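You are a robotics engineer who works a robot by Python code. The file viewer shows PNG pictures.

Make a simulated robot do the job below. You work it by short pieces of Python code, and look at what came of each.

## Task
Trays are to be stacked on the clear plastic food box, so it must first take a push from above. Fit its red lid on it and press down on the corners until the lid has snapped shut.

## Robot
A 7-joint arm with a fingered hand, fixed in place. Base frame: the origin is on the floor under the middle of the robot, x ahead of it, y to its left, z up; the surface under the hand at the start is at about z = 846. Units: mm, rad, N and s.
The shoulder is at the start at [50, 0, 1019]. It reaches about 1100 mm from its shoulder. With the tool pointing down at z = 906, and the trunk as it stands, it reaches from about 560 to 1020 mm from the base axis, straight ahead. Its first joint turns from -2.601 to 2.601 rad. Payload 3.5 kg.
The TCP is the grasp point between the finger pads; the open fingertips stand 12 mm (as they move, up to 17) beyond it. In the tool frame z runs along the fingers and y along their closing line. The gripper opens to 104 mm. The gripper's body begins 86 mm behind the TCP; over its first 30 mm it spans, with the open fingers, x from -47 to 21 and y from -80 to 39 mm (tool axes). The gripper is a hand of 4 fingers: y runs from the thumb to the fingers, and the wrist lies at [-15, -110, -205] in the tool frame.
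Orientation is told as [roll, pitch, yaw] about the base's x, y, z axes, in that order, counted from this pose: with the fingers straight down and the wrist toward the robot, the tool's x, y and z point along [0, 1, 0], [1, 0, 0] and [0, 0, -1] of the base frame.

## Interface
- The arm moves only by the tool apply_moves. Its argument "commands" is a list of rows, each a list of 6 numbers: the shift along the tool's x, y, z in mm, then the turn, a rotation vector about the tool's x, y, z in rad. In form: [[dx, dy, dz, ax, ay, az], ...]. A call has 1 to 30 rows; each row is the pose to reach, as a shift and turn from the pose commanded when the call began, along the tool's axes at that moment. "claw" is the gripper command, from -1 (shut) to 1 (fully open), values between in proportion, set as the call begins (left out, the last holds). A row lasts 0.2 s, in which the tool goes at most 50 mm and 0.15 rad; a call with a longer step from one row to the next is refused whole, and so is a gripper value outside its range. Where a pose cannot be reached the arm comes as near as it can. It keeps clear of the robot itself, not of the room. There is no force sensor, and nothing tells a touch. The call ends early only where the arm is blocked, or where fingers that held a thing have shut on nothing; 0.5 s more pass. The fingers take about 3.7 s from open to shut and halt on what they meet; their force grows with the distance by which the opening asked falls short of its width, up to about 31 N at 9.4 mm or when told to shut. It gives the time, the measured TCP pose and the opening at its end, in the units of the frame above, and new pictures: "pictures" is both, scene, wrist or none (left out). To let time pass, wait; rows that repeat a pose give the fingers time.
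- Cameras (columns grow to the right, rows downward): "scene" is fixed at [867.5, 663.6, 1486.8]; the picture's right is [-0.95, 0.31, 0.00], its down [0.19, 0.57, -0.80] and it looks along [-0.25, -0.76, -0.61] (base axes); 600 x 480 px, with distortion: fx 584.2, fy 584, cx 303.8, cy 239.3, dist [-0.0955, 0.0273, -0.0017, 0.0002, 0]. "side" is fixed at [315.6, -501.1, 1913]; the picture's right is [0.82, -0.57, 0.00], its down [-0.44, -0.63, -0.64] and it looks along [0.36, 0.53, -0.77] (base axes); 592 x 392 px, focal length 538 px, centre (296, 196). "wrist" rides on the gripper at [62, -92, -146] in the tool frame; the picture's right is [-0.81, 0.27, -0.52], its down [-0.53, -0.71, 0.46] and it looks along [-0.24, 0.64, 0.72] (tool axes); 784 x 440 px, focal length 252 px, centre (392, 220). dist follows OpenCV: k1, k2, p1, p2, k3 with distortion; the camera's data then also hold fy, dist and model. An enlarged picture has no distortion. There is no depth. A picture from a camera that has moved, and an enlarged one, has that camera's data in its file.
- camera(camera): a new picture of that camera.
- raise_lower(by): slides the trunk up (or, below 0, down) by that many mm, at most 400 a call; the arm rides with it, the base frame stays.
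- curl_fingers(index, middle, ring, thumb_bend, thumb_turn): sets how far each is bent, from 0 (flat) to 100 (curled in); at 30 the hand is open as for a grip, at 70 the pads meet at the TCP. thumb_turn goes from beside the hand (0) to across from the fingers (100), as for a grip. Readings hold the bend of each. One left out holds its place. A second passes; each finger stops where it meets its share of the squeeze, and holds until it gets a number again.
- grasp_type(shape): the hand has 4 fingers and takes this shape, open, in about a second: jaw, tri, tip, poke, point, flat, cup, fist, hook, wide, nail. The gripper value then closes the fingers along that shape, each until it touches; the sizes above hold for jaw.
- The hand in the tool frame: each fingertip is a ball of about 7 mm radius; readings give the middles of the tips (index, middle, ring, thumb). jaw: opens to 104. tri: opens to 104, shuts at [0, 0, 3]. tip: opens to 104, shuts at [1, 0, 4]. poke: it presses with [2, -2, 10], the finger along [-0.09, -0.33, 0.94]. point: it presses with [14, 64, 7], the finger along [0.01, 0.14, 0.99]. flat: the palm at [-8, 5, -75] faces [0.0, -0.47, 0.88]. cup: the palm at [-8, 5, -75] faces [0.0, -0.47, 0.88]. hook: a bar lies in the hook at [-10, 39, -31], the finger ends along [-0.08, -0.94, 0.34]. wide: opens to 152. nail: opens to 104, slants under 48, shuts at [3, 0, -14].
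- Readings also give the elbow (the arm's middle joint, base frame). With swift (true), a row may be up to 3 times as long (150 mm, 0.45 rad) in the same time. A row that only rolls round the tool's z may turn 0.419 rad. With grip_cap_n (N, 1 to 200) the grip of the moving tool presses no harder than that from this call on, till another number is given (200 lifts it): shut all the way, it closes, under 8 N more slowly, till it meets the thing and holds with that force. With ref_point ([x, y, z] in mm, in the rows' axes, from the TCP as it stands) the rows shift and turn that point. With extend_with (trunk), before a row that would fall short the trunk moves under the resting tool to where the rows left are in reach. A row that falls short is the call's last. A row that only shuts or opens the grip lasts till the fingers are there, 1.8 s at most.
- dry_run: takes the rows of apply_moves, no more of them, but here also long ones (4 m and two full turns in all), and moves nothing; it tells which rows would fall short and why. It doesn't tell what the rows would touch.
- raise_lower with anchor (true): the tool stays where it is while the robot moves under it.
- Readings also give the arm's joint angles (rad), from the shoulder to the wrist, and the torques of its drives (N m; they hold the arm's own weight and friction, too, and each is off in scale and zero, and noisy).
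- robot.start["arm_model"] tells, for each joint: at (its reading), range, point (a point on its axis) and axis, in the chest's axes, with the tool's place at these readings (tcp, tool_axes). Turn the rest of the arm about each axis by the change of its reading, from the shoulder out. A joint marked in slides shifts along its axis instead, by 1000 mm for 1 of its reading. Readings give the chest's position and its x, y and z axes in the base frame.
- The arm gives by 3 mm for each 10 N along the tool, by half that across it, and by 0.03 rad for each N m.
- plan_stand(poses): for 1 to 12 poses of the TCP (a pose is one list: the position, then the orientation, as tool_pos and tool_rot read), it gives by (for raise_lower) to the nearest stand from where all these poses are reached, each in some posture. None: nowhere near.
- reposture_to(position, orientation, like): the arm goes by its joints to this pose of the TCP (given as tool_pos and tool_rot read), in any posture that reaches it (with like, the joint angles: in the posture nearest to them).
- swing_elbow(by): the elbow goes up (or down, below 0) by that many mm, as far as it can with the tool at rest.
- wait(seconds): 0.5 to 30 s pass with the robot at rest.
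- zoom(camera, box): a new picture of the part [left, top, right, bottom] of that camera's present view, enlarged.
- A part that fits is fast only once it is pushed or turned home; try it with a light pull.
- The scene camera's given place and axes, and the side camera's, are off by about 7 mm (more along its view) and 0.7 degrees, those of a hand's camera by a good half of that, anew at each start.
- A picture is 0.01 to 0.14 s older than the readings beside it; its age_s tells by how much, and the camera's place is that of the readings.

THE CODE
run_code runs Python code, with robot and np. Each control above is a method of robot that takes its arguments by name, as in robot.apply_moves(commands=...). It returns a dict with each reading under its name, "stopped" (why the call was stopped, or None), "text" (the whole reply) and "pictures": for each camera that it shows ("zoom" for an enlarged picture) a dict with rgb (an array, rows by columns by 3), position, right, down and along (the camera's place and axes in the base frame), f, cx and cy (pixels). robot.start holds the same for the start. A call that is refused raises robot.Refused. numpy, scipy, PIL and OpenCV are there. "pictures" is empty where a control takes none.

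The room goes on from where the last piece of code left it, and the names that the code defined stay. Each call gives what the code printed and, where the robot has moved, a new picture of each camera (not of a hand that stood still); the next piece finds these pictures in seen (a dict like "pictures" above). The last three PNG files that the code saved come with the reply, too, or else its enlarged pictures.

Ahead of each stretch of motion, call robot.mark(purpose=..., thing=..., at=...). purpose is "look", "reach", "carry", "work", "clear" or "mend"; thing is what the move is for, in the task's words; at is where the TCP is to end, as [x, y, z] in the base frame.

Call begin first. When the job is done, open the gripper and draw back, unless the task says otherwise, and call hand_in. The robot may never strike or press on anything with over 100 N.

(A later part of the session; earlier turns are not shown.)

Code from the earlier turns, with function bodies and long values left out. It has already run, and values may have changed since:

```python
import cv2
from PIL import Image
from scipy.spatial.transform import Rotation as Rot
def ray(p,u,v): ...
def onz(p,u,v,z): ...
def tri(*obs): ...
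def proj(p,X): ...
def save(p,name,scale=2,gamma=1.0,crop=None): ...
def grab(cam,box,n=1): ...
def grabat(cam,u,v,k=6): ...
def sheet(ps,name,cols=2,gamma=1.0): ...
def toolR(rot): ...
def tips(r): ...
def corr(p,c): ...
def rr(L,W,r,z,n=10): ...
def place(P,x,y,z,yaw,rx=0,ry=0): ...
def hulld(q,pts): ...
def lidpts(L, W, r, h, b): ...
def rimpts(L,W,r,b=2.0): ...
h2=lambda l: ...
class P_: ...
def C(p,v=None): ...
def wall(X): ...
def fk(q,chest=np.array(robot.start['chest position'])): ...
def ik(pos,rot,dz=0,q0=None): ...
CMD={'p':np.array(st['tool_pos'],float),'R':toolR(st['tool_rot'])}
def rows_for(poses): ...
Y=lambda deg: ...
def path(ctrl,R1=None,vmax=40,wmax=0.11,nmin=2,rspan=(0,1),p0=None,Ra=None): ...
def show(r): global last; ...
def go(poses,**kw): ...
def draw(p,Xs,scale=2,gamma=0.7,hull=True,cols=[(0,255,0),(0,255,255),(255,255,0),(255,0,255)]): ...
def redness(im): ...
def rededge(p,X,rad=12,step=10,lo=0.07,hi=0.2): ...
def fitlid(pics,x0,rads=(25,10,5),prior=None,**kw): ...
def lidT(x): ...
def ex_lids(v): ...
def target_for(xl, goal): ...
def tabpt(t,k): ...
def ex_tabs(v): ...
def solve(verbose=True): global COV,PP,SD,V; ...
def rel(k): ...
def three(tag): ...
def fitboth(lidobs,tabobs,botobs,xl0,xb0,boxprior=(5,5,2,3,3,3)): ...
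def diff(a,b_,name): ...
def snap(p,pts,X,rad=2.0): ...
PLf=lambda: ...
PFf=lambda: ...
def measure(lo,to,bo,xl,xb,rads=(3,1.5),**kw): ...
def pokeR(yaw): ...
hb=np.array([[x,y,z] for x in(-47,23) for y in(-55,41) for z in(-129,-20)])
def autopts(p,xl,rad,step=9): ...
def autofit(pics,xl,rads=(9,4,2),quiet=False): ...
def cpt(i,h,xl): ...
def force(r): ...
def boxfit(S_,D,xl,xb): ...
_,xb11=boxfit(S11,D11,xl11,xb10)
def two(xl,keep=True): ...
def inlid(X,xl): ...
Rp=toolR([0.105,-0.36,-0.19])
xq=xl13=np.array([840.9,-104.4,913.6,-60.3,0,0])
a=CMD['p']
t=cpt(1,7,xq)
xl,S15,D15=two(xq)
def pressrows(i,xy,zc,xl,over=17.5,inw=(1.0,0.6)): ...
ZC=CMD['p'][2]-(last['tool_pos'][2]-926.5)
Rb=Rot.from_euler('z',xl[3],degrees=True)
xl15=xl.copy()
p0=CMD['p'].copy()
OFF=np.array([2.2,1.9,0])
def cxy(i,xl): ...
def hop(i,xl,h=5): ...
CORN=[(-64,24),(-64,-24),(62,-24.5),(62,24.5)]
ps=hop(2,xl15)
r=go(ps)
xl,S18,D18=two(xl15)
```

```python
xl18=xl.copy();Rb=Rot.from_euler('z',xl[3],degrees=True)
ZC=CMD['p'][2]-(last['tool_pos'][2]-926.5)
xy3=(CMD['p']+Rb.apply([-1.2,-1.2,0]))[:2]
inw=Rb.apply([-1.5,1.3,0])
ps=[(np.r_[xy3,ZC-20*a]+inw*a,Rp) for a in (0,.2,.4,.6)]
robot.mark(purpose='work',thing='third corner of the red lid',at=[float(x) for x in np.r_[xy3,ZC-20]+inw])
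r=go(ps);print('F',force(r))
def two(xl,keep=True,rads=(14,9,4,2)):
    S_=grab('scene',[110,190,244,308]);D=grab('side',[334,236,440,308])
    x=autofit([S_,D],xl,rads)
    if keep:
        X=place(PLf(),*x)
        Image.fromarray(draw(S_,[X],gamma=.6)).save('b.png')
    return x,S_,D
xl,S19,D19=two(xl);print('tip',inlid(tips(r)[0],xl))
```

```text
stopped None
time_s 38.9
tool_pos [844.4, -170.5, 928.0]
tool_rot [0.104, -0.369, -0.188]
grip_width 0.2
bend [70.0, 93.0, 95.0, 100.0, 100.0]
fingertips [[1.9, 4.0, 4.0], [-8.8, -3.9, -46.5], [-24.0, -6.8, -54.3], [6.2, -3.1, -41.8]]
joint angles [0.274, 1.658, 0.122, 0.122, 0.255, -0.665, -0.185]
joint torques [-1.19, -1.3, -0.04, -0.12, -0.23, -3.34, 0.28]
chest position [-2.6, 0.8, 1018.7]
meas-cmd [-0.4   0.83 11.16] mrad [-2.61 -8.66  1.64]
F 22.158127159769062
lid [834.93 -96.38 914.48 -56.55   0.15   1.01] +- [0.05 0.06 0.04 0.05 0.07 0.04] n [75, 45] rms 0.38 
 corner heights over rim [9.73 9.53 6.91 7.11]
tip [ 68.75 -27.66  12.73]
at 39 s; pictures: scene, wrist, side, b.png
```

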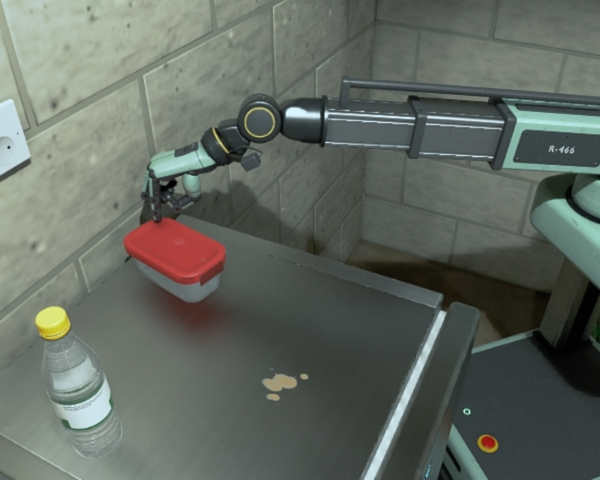

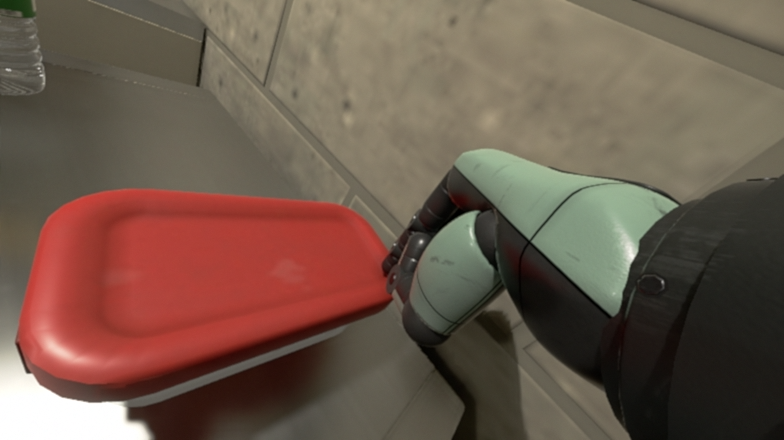

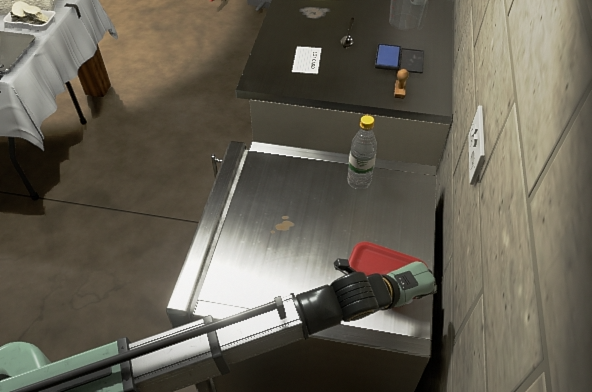

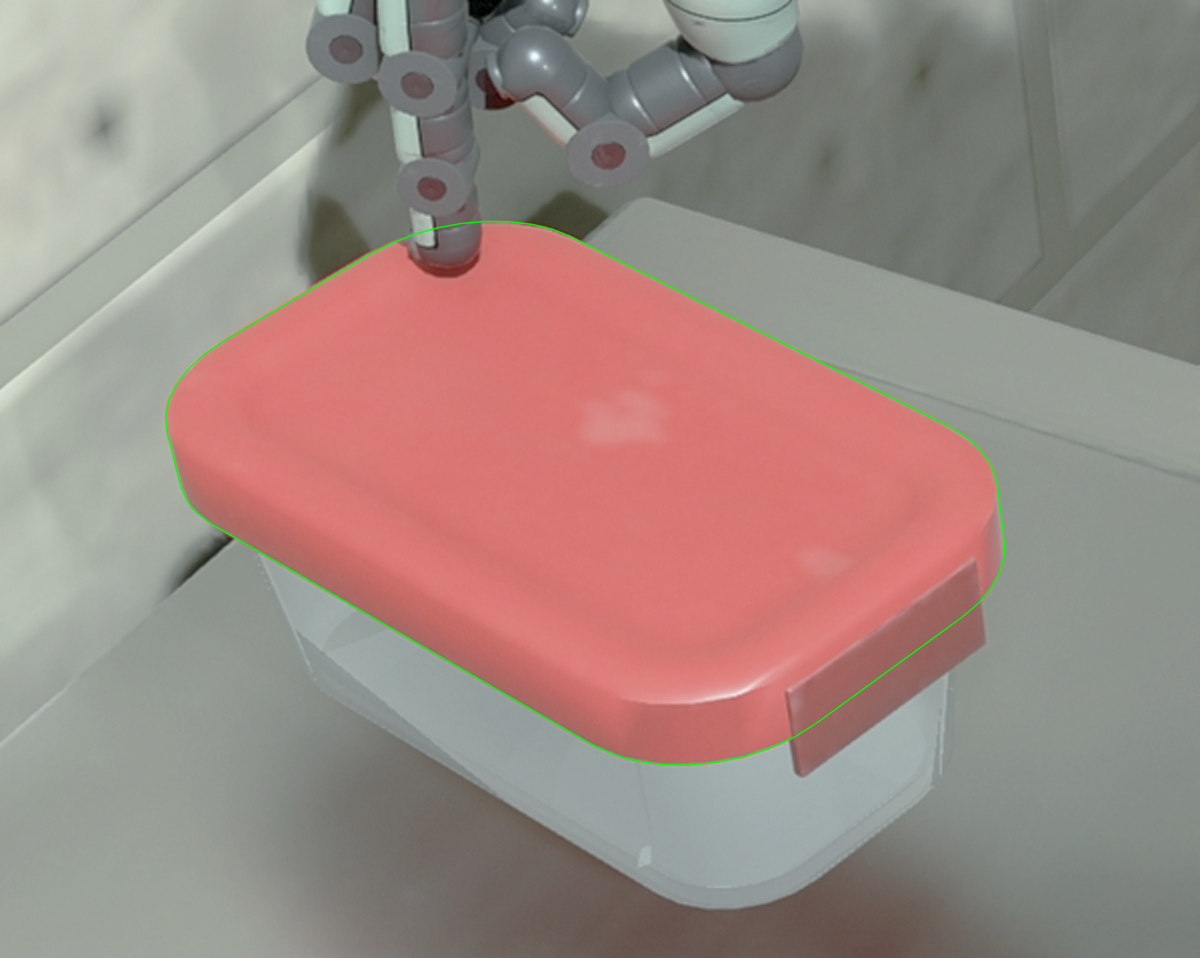

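```python
p0=CMD['p'].copy();sh=Rb.apply([-2.4,0.4,0])
robot.mark(purpose='work',thing='third corner of the red lid',at=[float(x) for x in p0+sh+[0,0,-7.5]])
r=go([(p0+sh*a+[0,0,-z],Rp) for a,z in ((.5,2.5),(.8,5),(1,7.5))]);print('F',force(r))
xl,S20,D20=two(xl);print('tip',inlid(tips(r)[0],xl))
```

```text
stopped None
time_s 40.1
tool_pos [843.9, -169.8, 926.2]
tool_rot [0.106, -0.379, -0.195]
grip_width 0.2
bend [68.0, 93.0, 95.0, 100.0, 100.0]
fingertips [[1.9, 4.0, 4.0], [-8.8, -3.9, -46.5], [-24.0, -6.8, -54.3], [6.2, -3.1, -41.8]]
joint angles [0.272, 1.651, 0.12, 0.12, 0.251, -0.648, -0.18]
joint torques [-2.11, -11.94, -2.54, -2.6, -0.81, -5.72, 0.03]
chest position [-3.0, -0.2, 1018.8]
meas-cmd [ 0.09 -0.69 16.86] mrad [ -2.72 -18.83  -4.64]
F 35.13990706064085
lid [835.36 -96.47 914.88 -56.78   0.43   1.38] +- [0.05 0.07 0.04 0.05 0.06 0.04] n [83, 44] rms 0.46 
 corner heights over rim [10.79 10.22  6.65  7.23]
tip [ 67.71 -27.67  11.13]
at 40 s; pictures: scene, wrist, side, b.png
```

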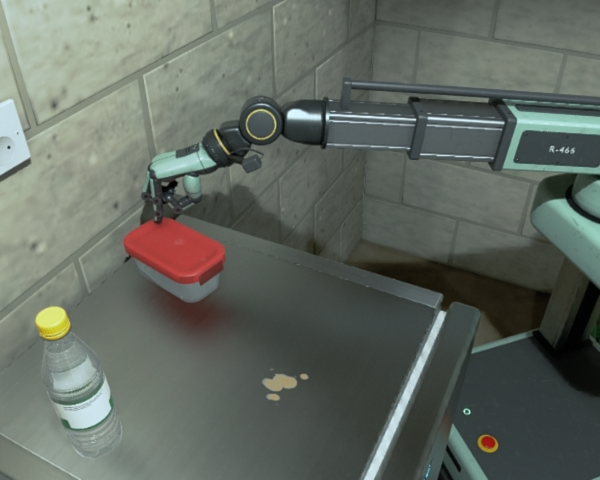

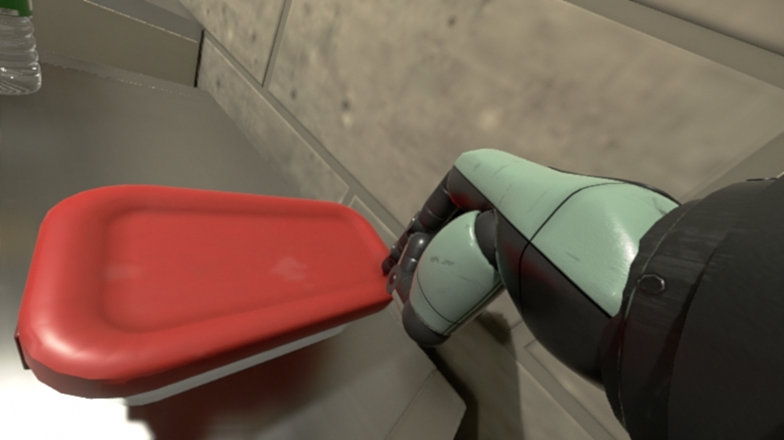

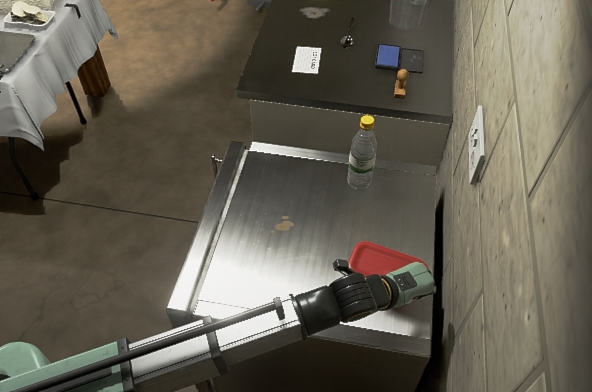

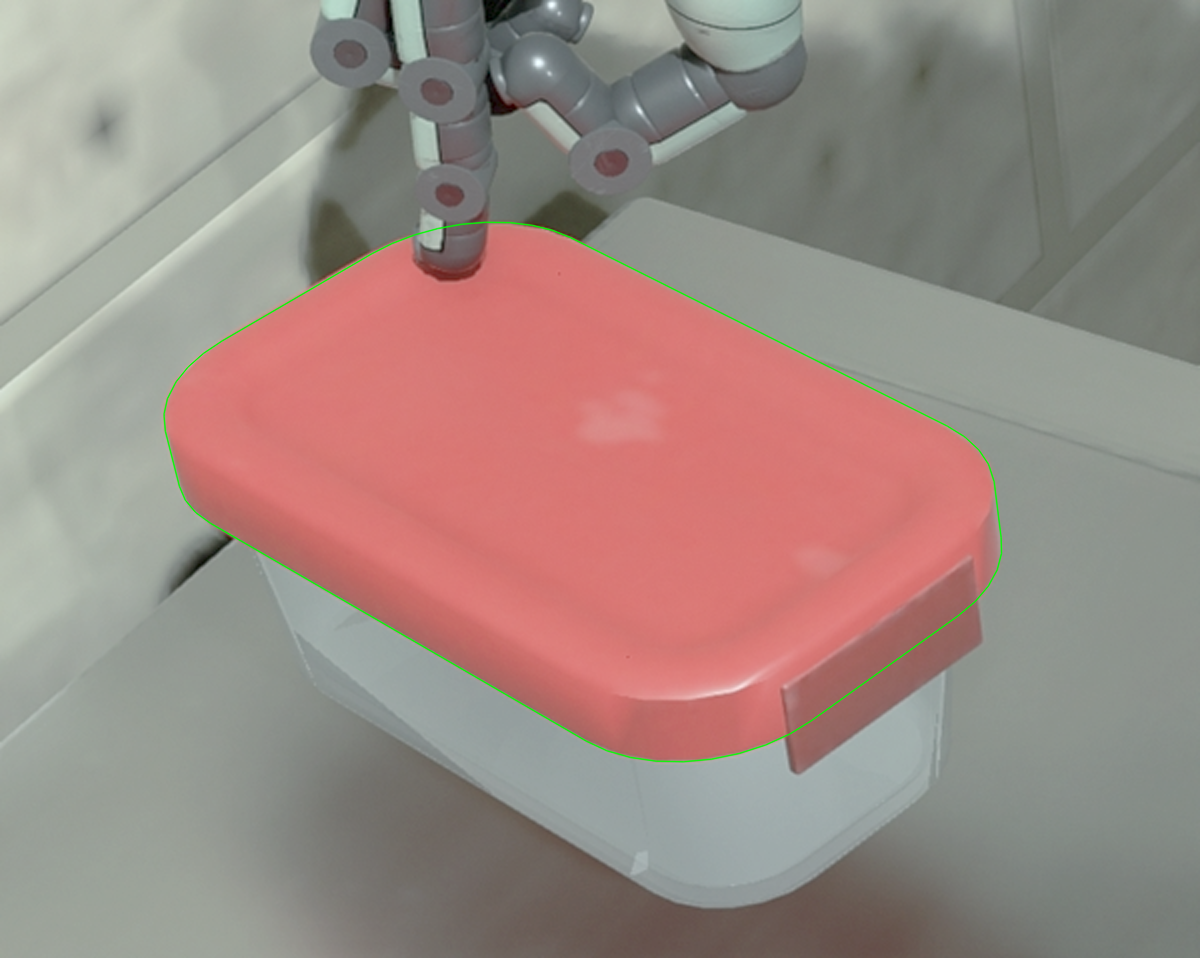

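```python
def release(xy,zc):
    a=CMD['p'].copy();t=np.r_[xy,zc]
    return [(a+(t-a)*k,Rp) for k in (.35,.65,.85,1)]+[(t+[0,0,2.5],Rp)]
OFF=np.array([2.4,3.2,0]);CORN[3]=(67.5,26.5)
ps=release(xy3+[0.8,0],ZC);a=ps[-1][0];t=np.r_[cxy(3,xl18),ZC+6]
ps+=path([a+[0,0,18],t+[0,0,14],t],Rp,vmax=18,p0=a,Ra=Rp)
print('hand-wall',wall(t+hb@Rp.T).min())
robot.mark(purpose='reach',thing='fourth corner of the red lid',at=[float(x) for x in t])
r=go(ps)
xl,S21,D21=two(xl18);print('tip',inlid(tips(r)[0],xl))
```

```text
hand-wall 19.39372155331091
stopped None
time_s 42.9
tool_pos [892.7, -138.5, 932.2]
tool_rot [0.1, -0.35, -0.188]
grip_width 0.2
bend [71.0, 93.0, 95.0, 100.0, 100.0]
fingertips [[0.9, -0.2, 4.0], [-8.8, -3.9, -46.5], [-24.0, -6.8, -54.3], [6.2, -3.1, -41.8]]
joint angles [0.209, 1.667, 0.141, 0.141, 0.154, -0.675, -0.072]
joint torques [1.06, 18.23, 1.55, 1.49, 0.59, 0.94, 0.52]
chest position [-0.2, -0.4, 1018.5]
meas-cmd [ 1.53  2.21 -2.64] mrad [-2.73 10.7   0.26]
lid [832.92 -92.58 913.69 -60.69  -0.14  -0.02] +- [0.05 0.07 0.04 0.05 0.07 0.06] n [70, 35] rms 0.36 
 corner heights over rim [7.41 7.6  7.65 7.47]
tip [69.05 31.32 14.84]
at 43 s; pictures: scene, wrist, side, b.png
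```

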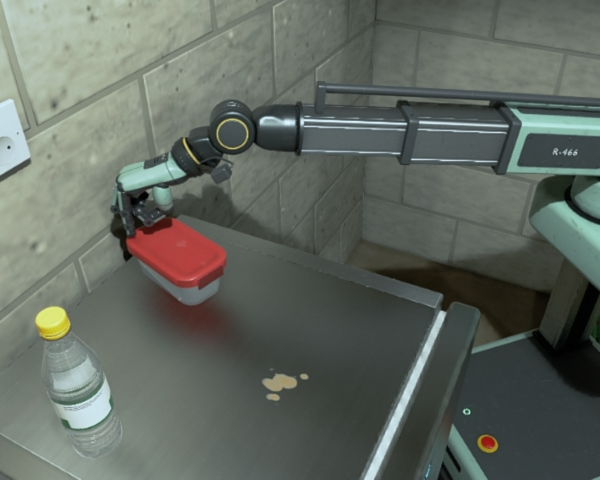

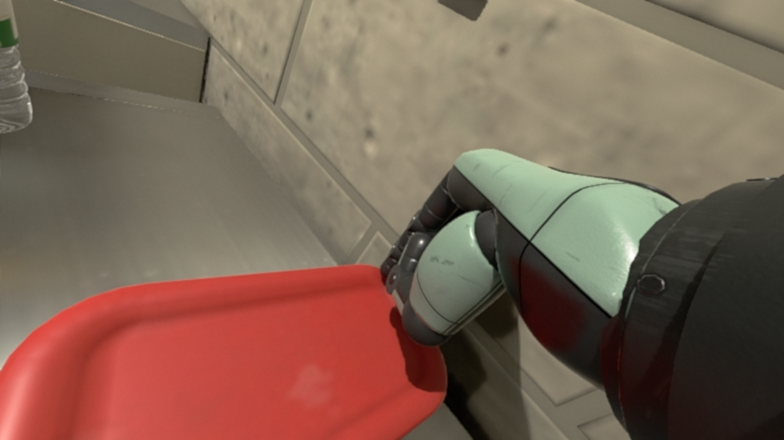

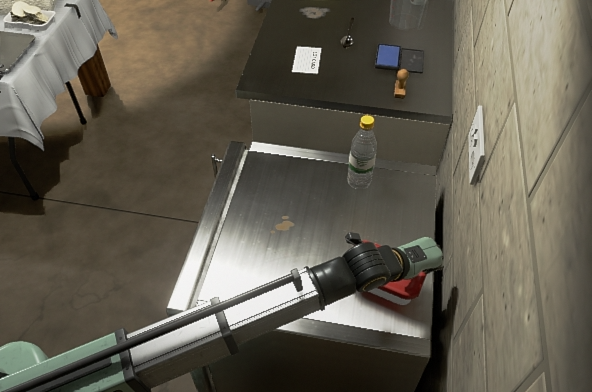

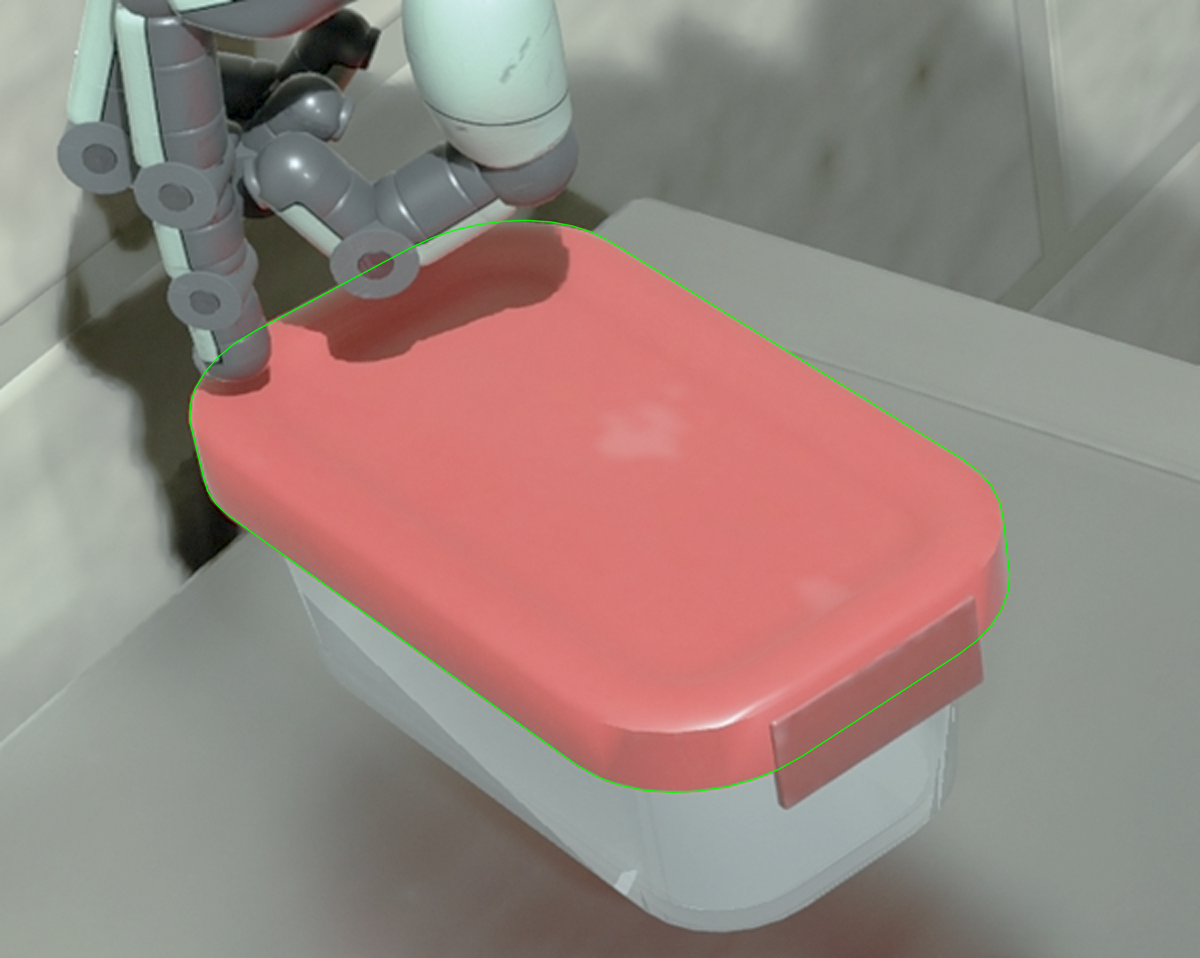

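```python
xl21=xl.copy();Rb=Rot.from_euler('z',xl[3],degrees=True)
ZC=CMD['p'][2]-(last['tool_pos'][2]-926.5)
xy4=(CMD['p']+Rb.apply([-1.8,-3.6,0]))[:2]
inw=Rb.apply([-2.2,-0.8,0])
ps=[(np.r_[xy4,ZC+3],Rp)]+[(np.r_[xy4,ZC-21*a]+inw*a,Rp) for a in (0,.2,.4,.6)]
robot.mark(purpose='work',thing='fourth corner of the red lid',at=[float(x) for x in np.r_[xy4,ZC-21]+inw])
r=go(ps);F=force(r);print('F',F)
xl,S22,D22=two(xl);print('tip',inlid(tips(r)[0],xl))
if not r['stopped'] and np.hypot(*xl[4:])<1.6:
    dz=(35-F)/1.65;p0=CMD['p'].copy();sh=inw*0.5
    r=go([(p0+(sh+[0,0,-dz])*a,Rp) for a in (.35,.7,1)]);print('F',force(r))
    xl,S23,D23=two(xl);print('tip',inlid(tips(r)[0],xl))
```

```text
stopped None
time_s 44.5
tool_pos [887.3, -138.5, 922.2]
tool_rot [0.103, -0.366, -0.192]
grip_width 0.2
bend [61.0, 93.0, 95.0, 100.0, 100.0]
fingertips [[0.7, 11.7, 5.5], [-8.8, -3.9, -46.5], [-24.0, -6.8, -54.3], [6.2, -3.1, -41.8]]
joint angles [0.209, 1.648, 0.138, 0.138, 0.164, -0.642, -0.08]
joint torques [0.96, 4.0, -5.06, -4.83, -0.15, -2.82, 0.21]
chest position [-1.5, -0.5, 1017.8]
meas-cmd [1.21 1.49 5.66] mrad [-2.97 -5.54 -2.71]
F 16.050043847959262
lid [848.78 -97.62 925.62 -61.61  -9.16   9.42] +- [0.05 0.08 0.05 0.06 0.08 0.06] n [58, 30] rms 0.47 
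 corner heights over rim [25.6  37.54 13.32  1.38]
tip [61.34 23.93  9.78]
at 44 s; pictures: scene, wrist, side, b.png
```

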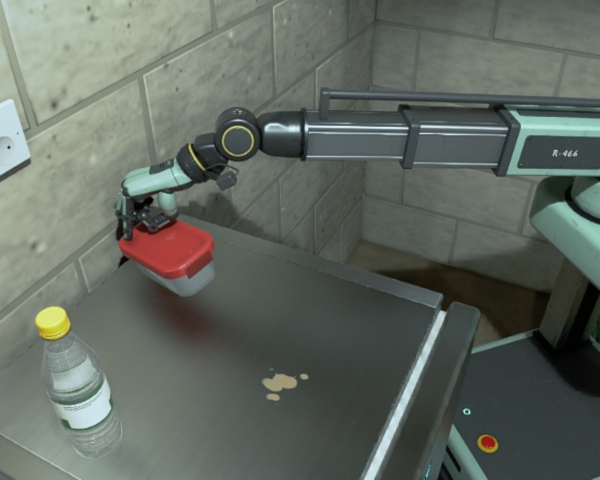

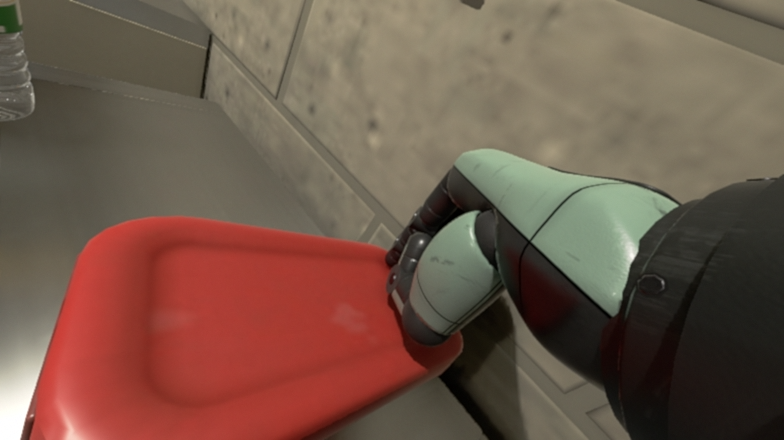

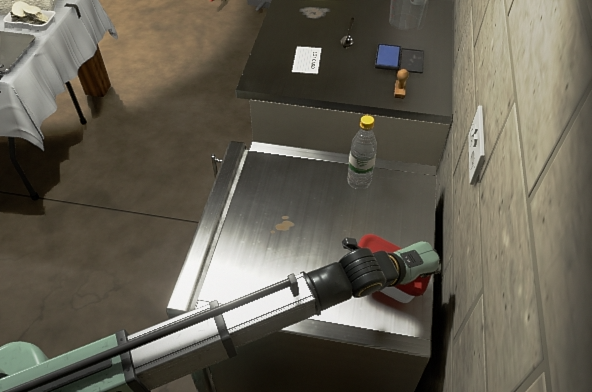

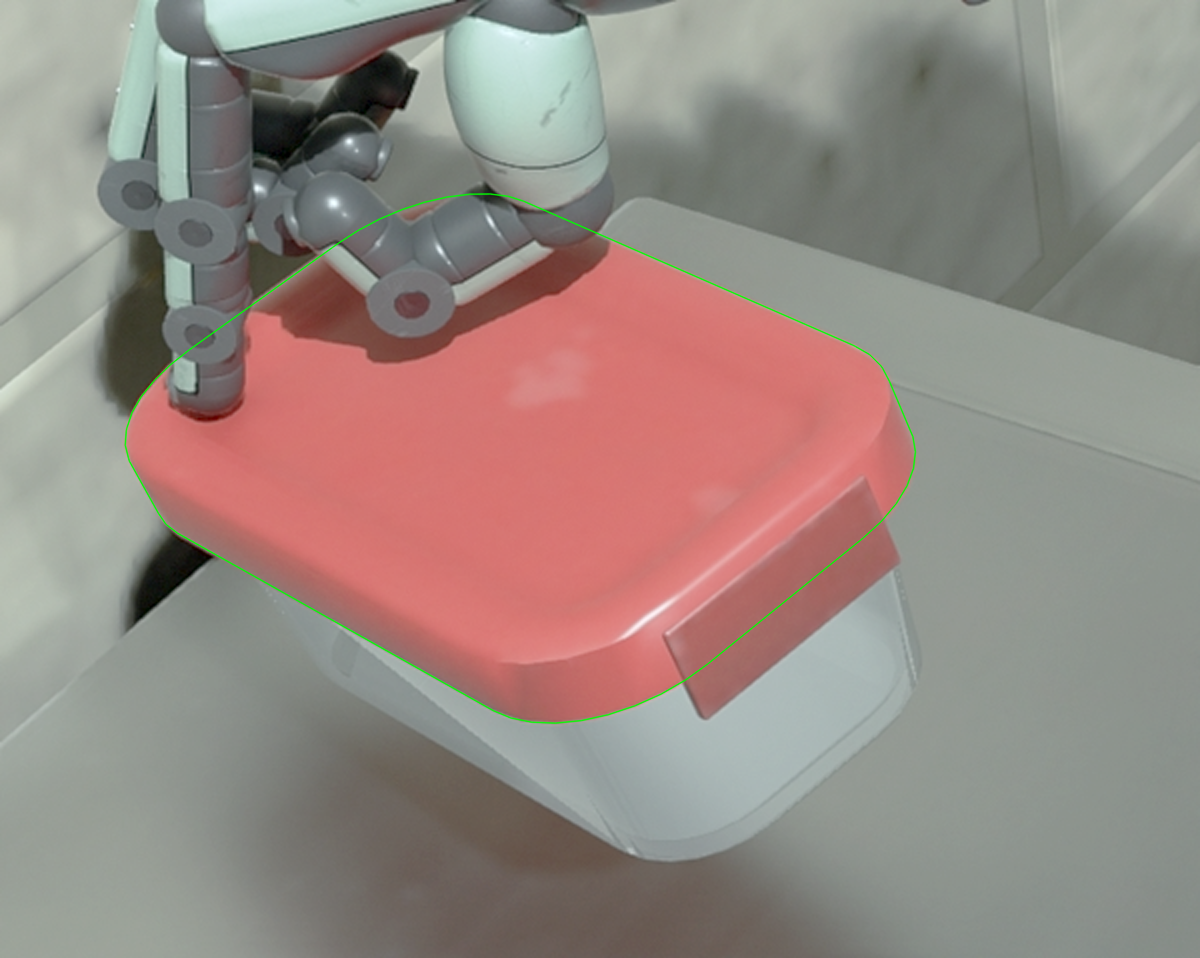

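```python
a=CMD['p'].copy();t=np.r_[xy4,ZC+1.5]
ps=[(a+(t-a)*k,Rp) for k in np.linspace(0,1,11)[1:]]+[(t+[0,0,z],Rp) for z in (1.5,3.5,6)]
robot.mark(purpose='mend',thing='clear plastic food box',at=[float(x) for x in ps[-1][0]])
r=go(ps);print('F',force(r))
xl,S23,D23=two(xl21);print('tip',inlid(tips(r)[0],xl))
```

```text
stopped None
time_s 47.5
tool_pos [887.5, -139.4, 932.3]
tool_rot [0.099, -0.351, -0.188]
grip_width 0.2
bend [71.0, 93.0, 95.0, 100.0, 100.0]
fingertips [[2.2, 0.5, 2.8], [-8.8, -3.9, -46.5], [-24.0, -6.8, -54.3], [5.5, -3.6, -41.4]]
joint angles [0.211, 1.67, 0.14, 0.14, 0.157, -0.679, -0.073]
joint torques [0.61, 18.74, 2.48, 2.41, 0.47, 0.76, 0.57]
chest position [-0.3, 0.6, 1018.4]
meas-cmd [ 0.35  1.5  -4.34] mrad [-3.83  9.9  -0.09]
F -1.1824596414341069
lid [831.16 -92.53 913.7  -60.5   -0.14  -0.02] +- [0.05 0.07 0.04 0.04 0.07 0.05] n [71, 40] rms 0.37 
 corner heights over rim [7.42 7.61 7.65 7.46]
tip [67.54 28.55 16.41]
at 47 s; pictures: scene, wrist, side, b.png
```

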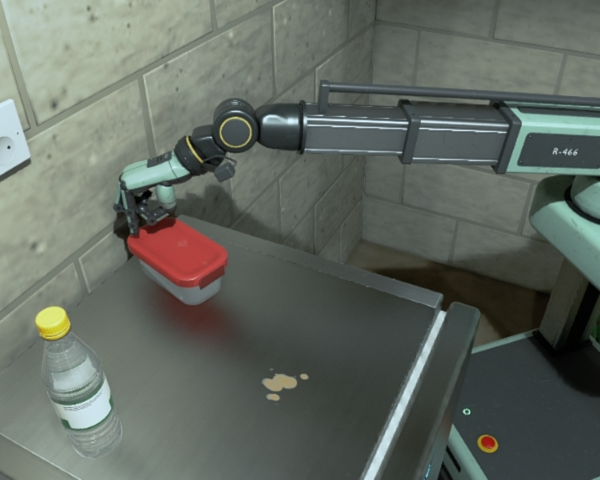

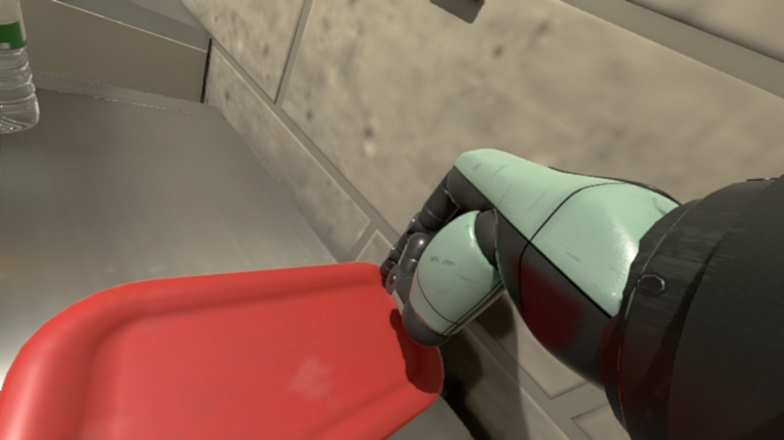

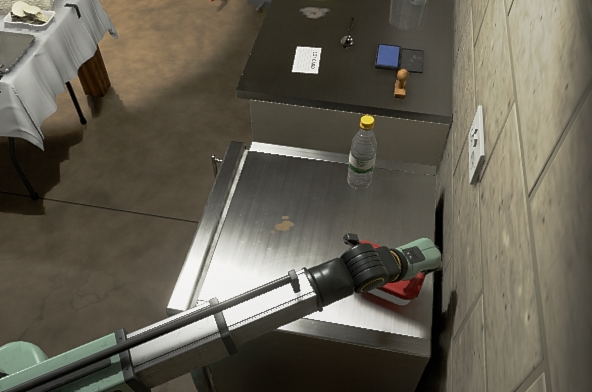

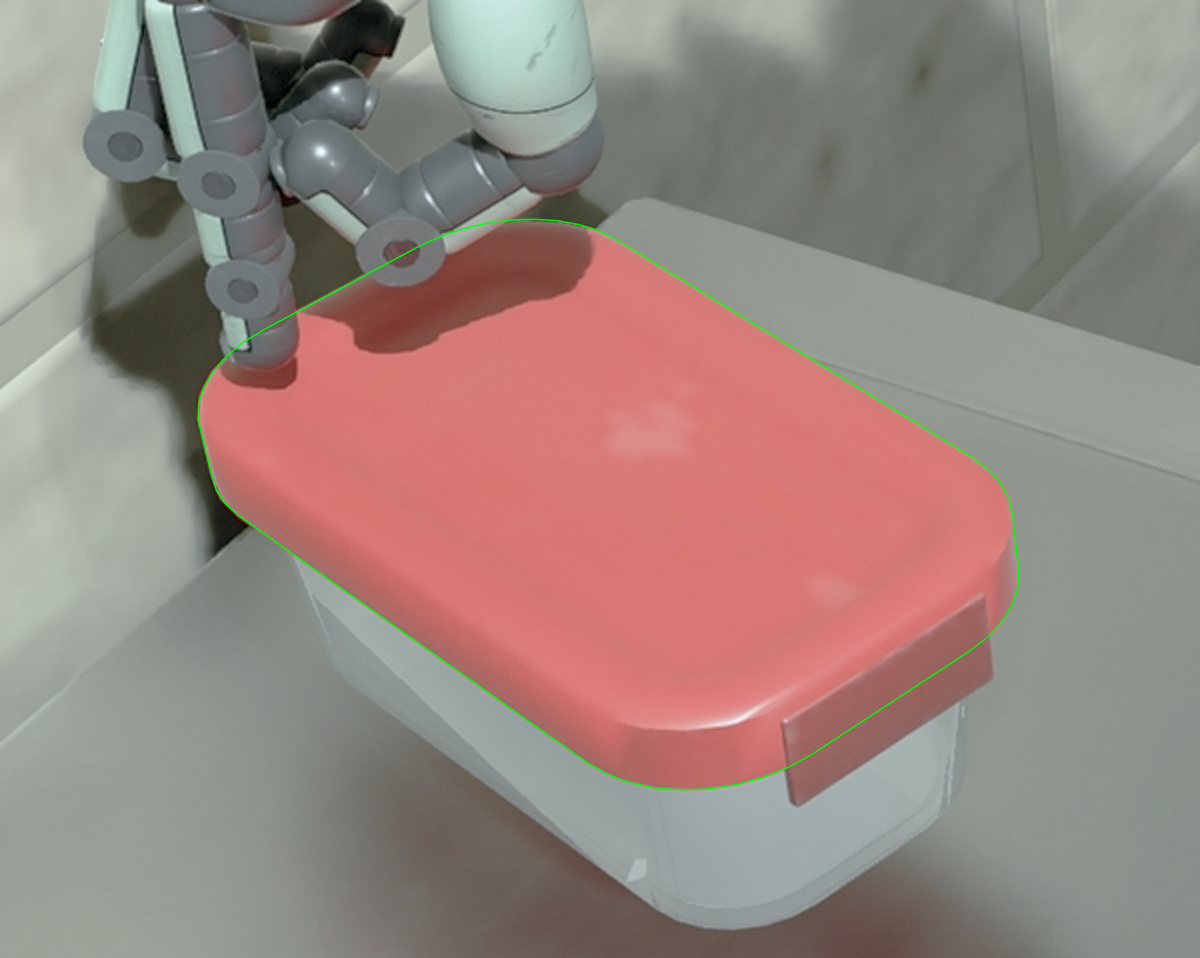

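```python
xl23=xl.copy();Rb=Rot.from_euler('z',xl[3],degrees=True)
tp=inlid(tips(last)[0],xl)
Rp=toolR([0.105,-0.31,-0.19])
ZC=CMD['p'][2]-(last['tool_pos'][2]-923.5)-1.0
xy4=(CMD['p']+Rb.apply([60.5-tp[0],22.5-tp[1],0]))[:2]
ps=path([np.r_[xy4,ZC+10],np.r_[xy4,ZC+2]],Rp,vmax=7,nmin=3,rspan=(0,.7))+[(np.r_[xy4,ZC-z],Rp) for z in (1,5,9,12)]
print('hand-wall',wall(ps[-1][0]+hb@Rp.T).min())
robot.mark(purpose='work',thing='fourth corner of the red lid',at=[float(x) for x in np.r_[xy4,ZC-20]])
r=go(ps);F=force(r);print('F',F)
xl,S24,D24=two(xl);print('tip',inlid(tips(r)[0],xl))
if not r['stopped'] and np.hypot(*xl[4:])<1.0:
    dz=min((35-F)/1.65,12);p0=CMD['p'].copy()
    r=go([(p0+np.array([0,0,-dz])*a,Rp) for a in (.35,.7,1)]);print('F',force(r))
    xl,S25,D25=two(xl);print('tip',inlid(tips(r)[0],xl))
```

```text
hand-wall 29.347681767691824
stopped None
time_s 49.4
tool_pos [879.5, -135.3, 922.8]
tool_rot [0.102, -0.316, -0.19]
grip_width 0.2
bend [64.0, 93.0, 95.0, 100.0, 100.0]
fingertips [[0.5, 9.0, 4.9], [-8.8, -3.9, -46.5], [-24.0, -6.8, -54.3], [6.4, -2.9, -41.3]]
joint angles [0.209, 1.66, 0.138, 0.138, 0.15, -0.702, -0.063]
joint torques [1.57, 2.12, -1.77, -2.03, -0.34, -2.64, 0.17]
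chest position [-1.3, 0.1, 1017.6]
meas-cmd [1.08 2.46 7.96] mrad [-3.94 -5.35 -0.92]
F 18.443798580270546
lid [842.4  -95.99 922.89 -61.    -6.61   6.97] +- [0.05 0.07 0.04 0.06 0.08 0.06] n [62, 37] rms 0.44 
 corner heights over rim [21.37 30.05 12.1   3.41]
tip [57.85 21.01  7.65]
at 50 s; pictures: scene, wrist, side, b.png
```

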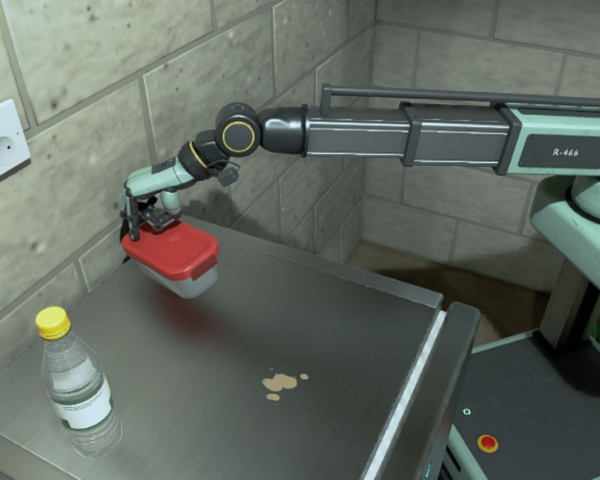

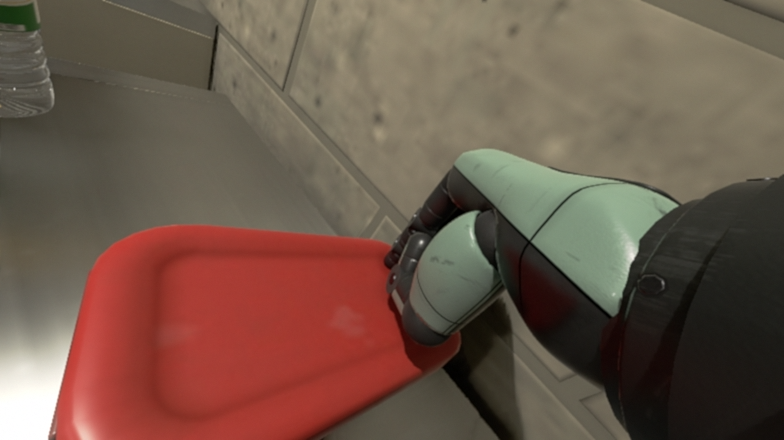

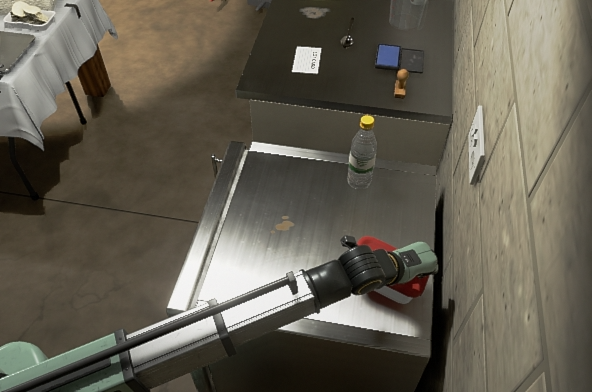

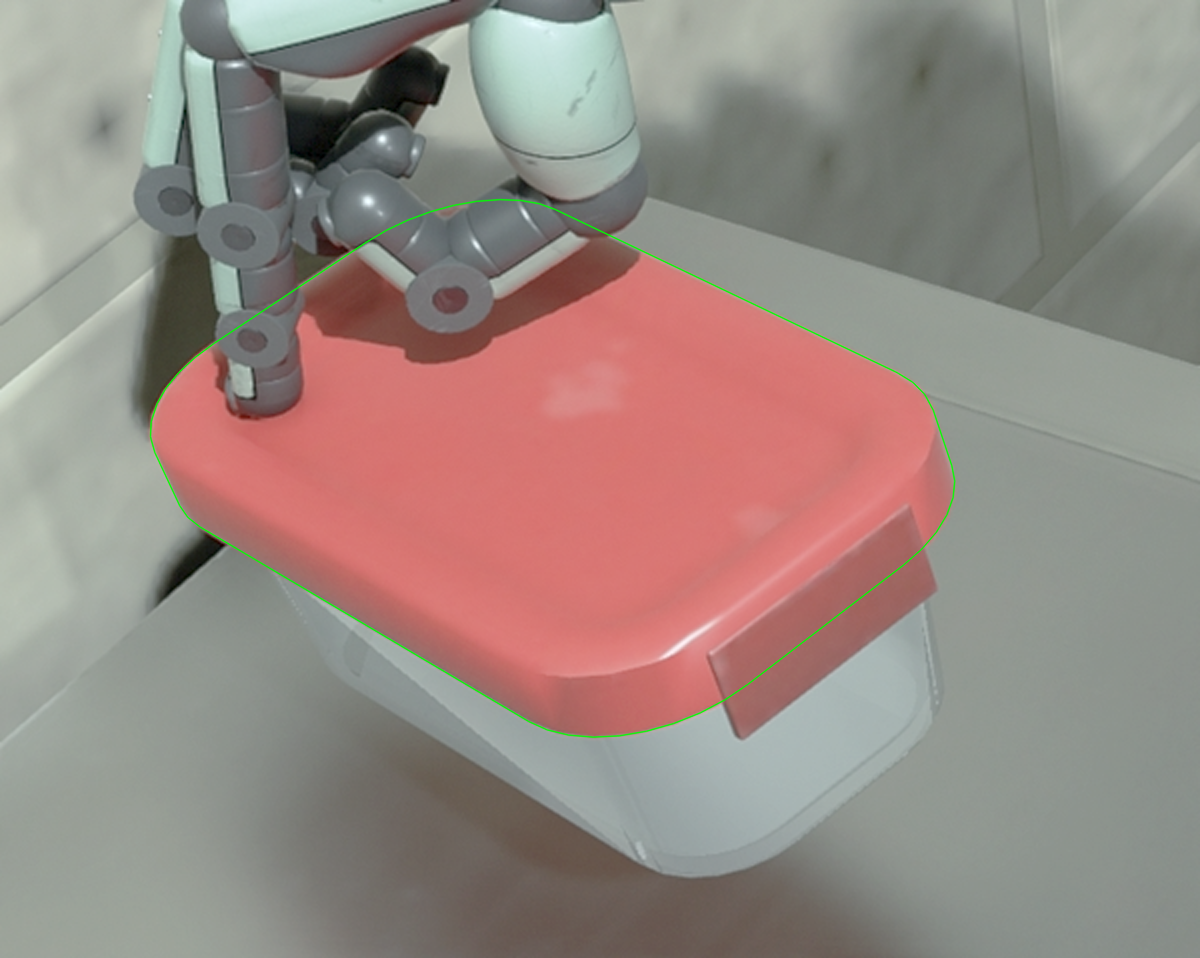

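```python
r24=last;T24=grabat('scene',140,222)
a=CMD['p'].copy();t=np.r_[xy4,ZC+3]
ps=[(a+(t-a)*k,Rp) for k in np.linspace(0,1,10)[1:]]+[(t+[0,0,z],Rp) for z in (1.5,3.5,6)]
robot.mark(purpose='mend',thing='clear plastic food box',at=[float(x) for x in ps[-1][0]])
r=go(ps);print('F',force(r))
xl,S26,D26=two(xl23,False);print('tip',inlid(tips(r)[0],xl))
r26=r;T26=grabat('scene',140,215)
def mk(p,r,name):
    im=draw(p,[],gamma=.6);R=toolR(r['tool_rot']);P=np.array(r['tool_pos']);T=tips(r)[0]
    q=(proj(C(p),np.array([T,T+[0,0,70],T-[0,0,70]]))*2+.5).round().astype(int)
    cv2.circle(im,tuple(map(int,q[0])),int(14*p['f']/((T-p['position'])@p['along'])),(0,255,0),1);cv2.line(im,tuple(map(int,q[1])),tuple(map(int,q[2])),(0,255,255),1)
    Image.fromarray(im).save(name)
mk(T24,r24,'a.png');mk(T26,r26,'b.png')
```

```text
stopped None
time_s 52.4
tool_pos [879.3, -136.7, 932.2]
tool_rot [0.1, -0.302, -0.19]
grip_width 0.2
bend [71.0, 93.0, 95.0, 100.0, 100.0]
fingertips [[3.7, -0.2, 3.3], [-8.8, -3.9, -46.5], [-24.0, -6.8, -54.3], [6.4, -2.9, -41.3]]
joint angles [0.208, 1.682, 0.14, 0.14, 0.141, -0.738, -0.056]
joint torques [0.83, 19.01, 2.8, 2.06, 0.49, 0.8, 0.57]
chest position [-1.0, 0.2, 1016.7]
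meas-cmd [ 0.88  1.06 -3.64] mrad [-3.17  8.76 -1.51]
F -1.5157023606062316
lid [829.08 -91.86 913.67 -61.23  -0.15  -0.04] +- [0.04 0.08 0.05 0.05 0.07 0.06] n [78, 30] rms 0.41 
 corner heights over rim [7.36 7.56 7.65 7.46]
tip [60.83 25.48 15.72]
at 52 s; pictures: scene, wrist, side, a.png, b.png
```

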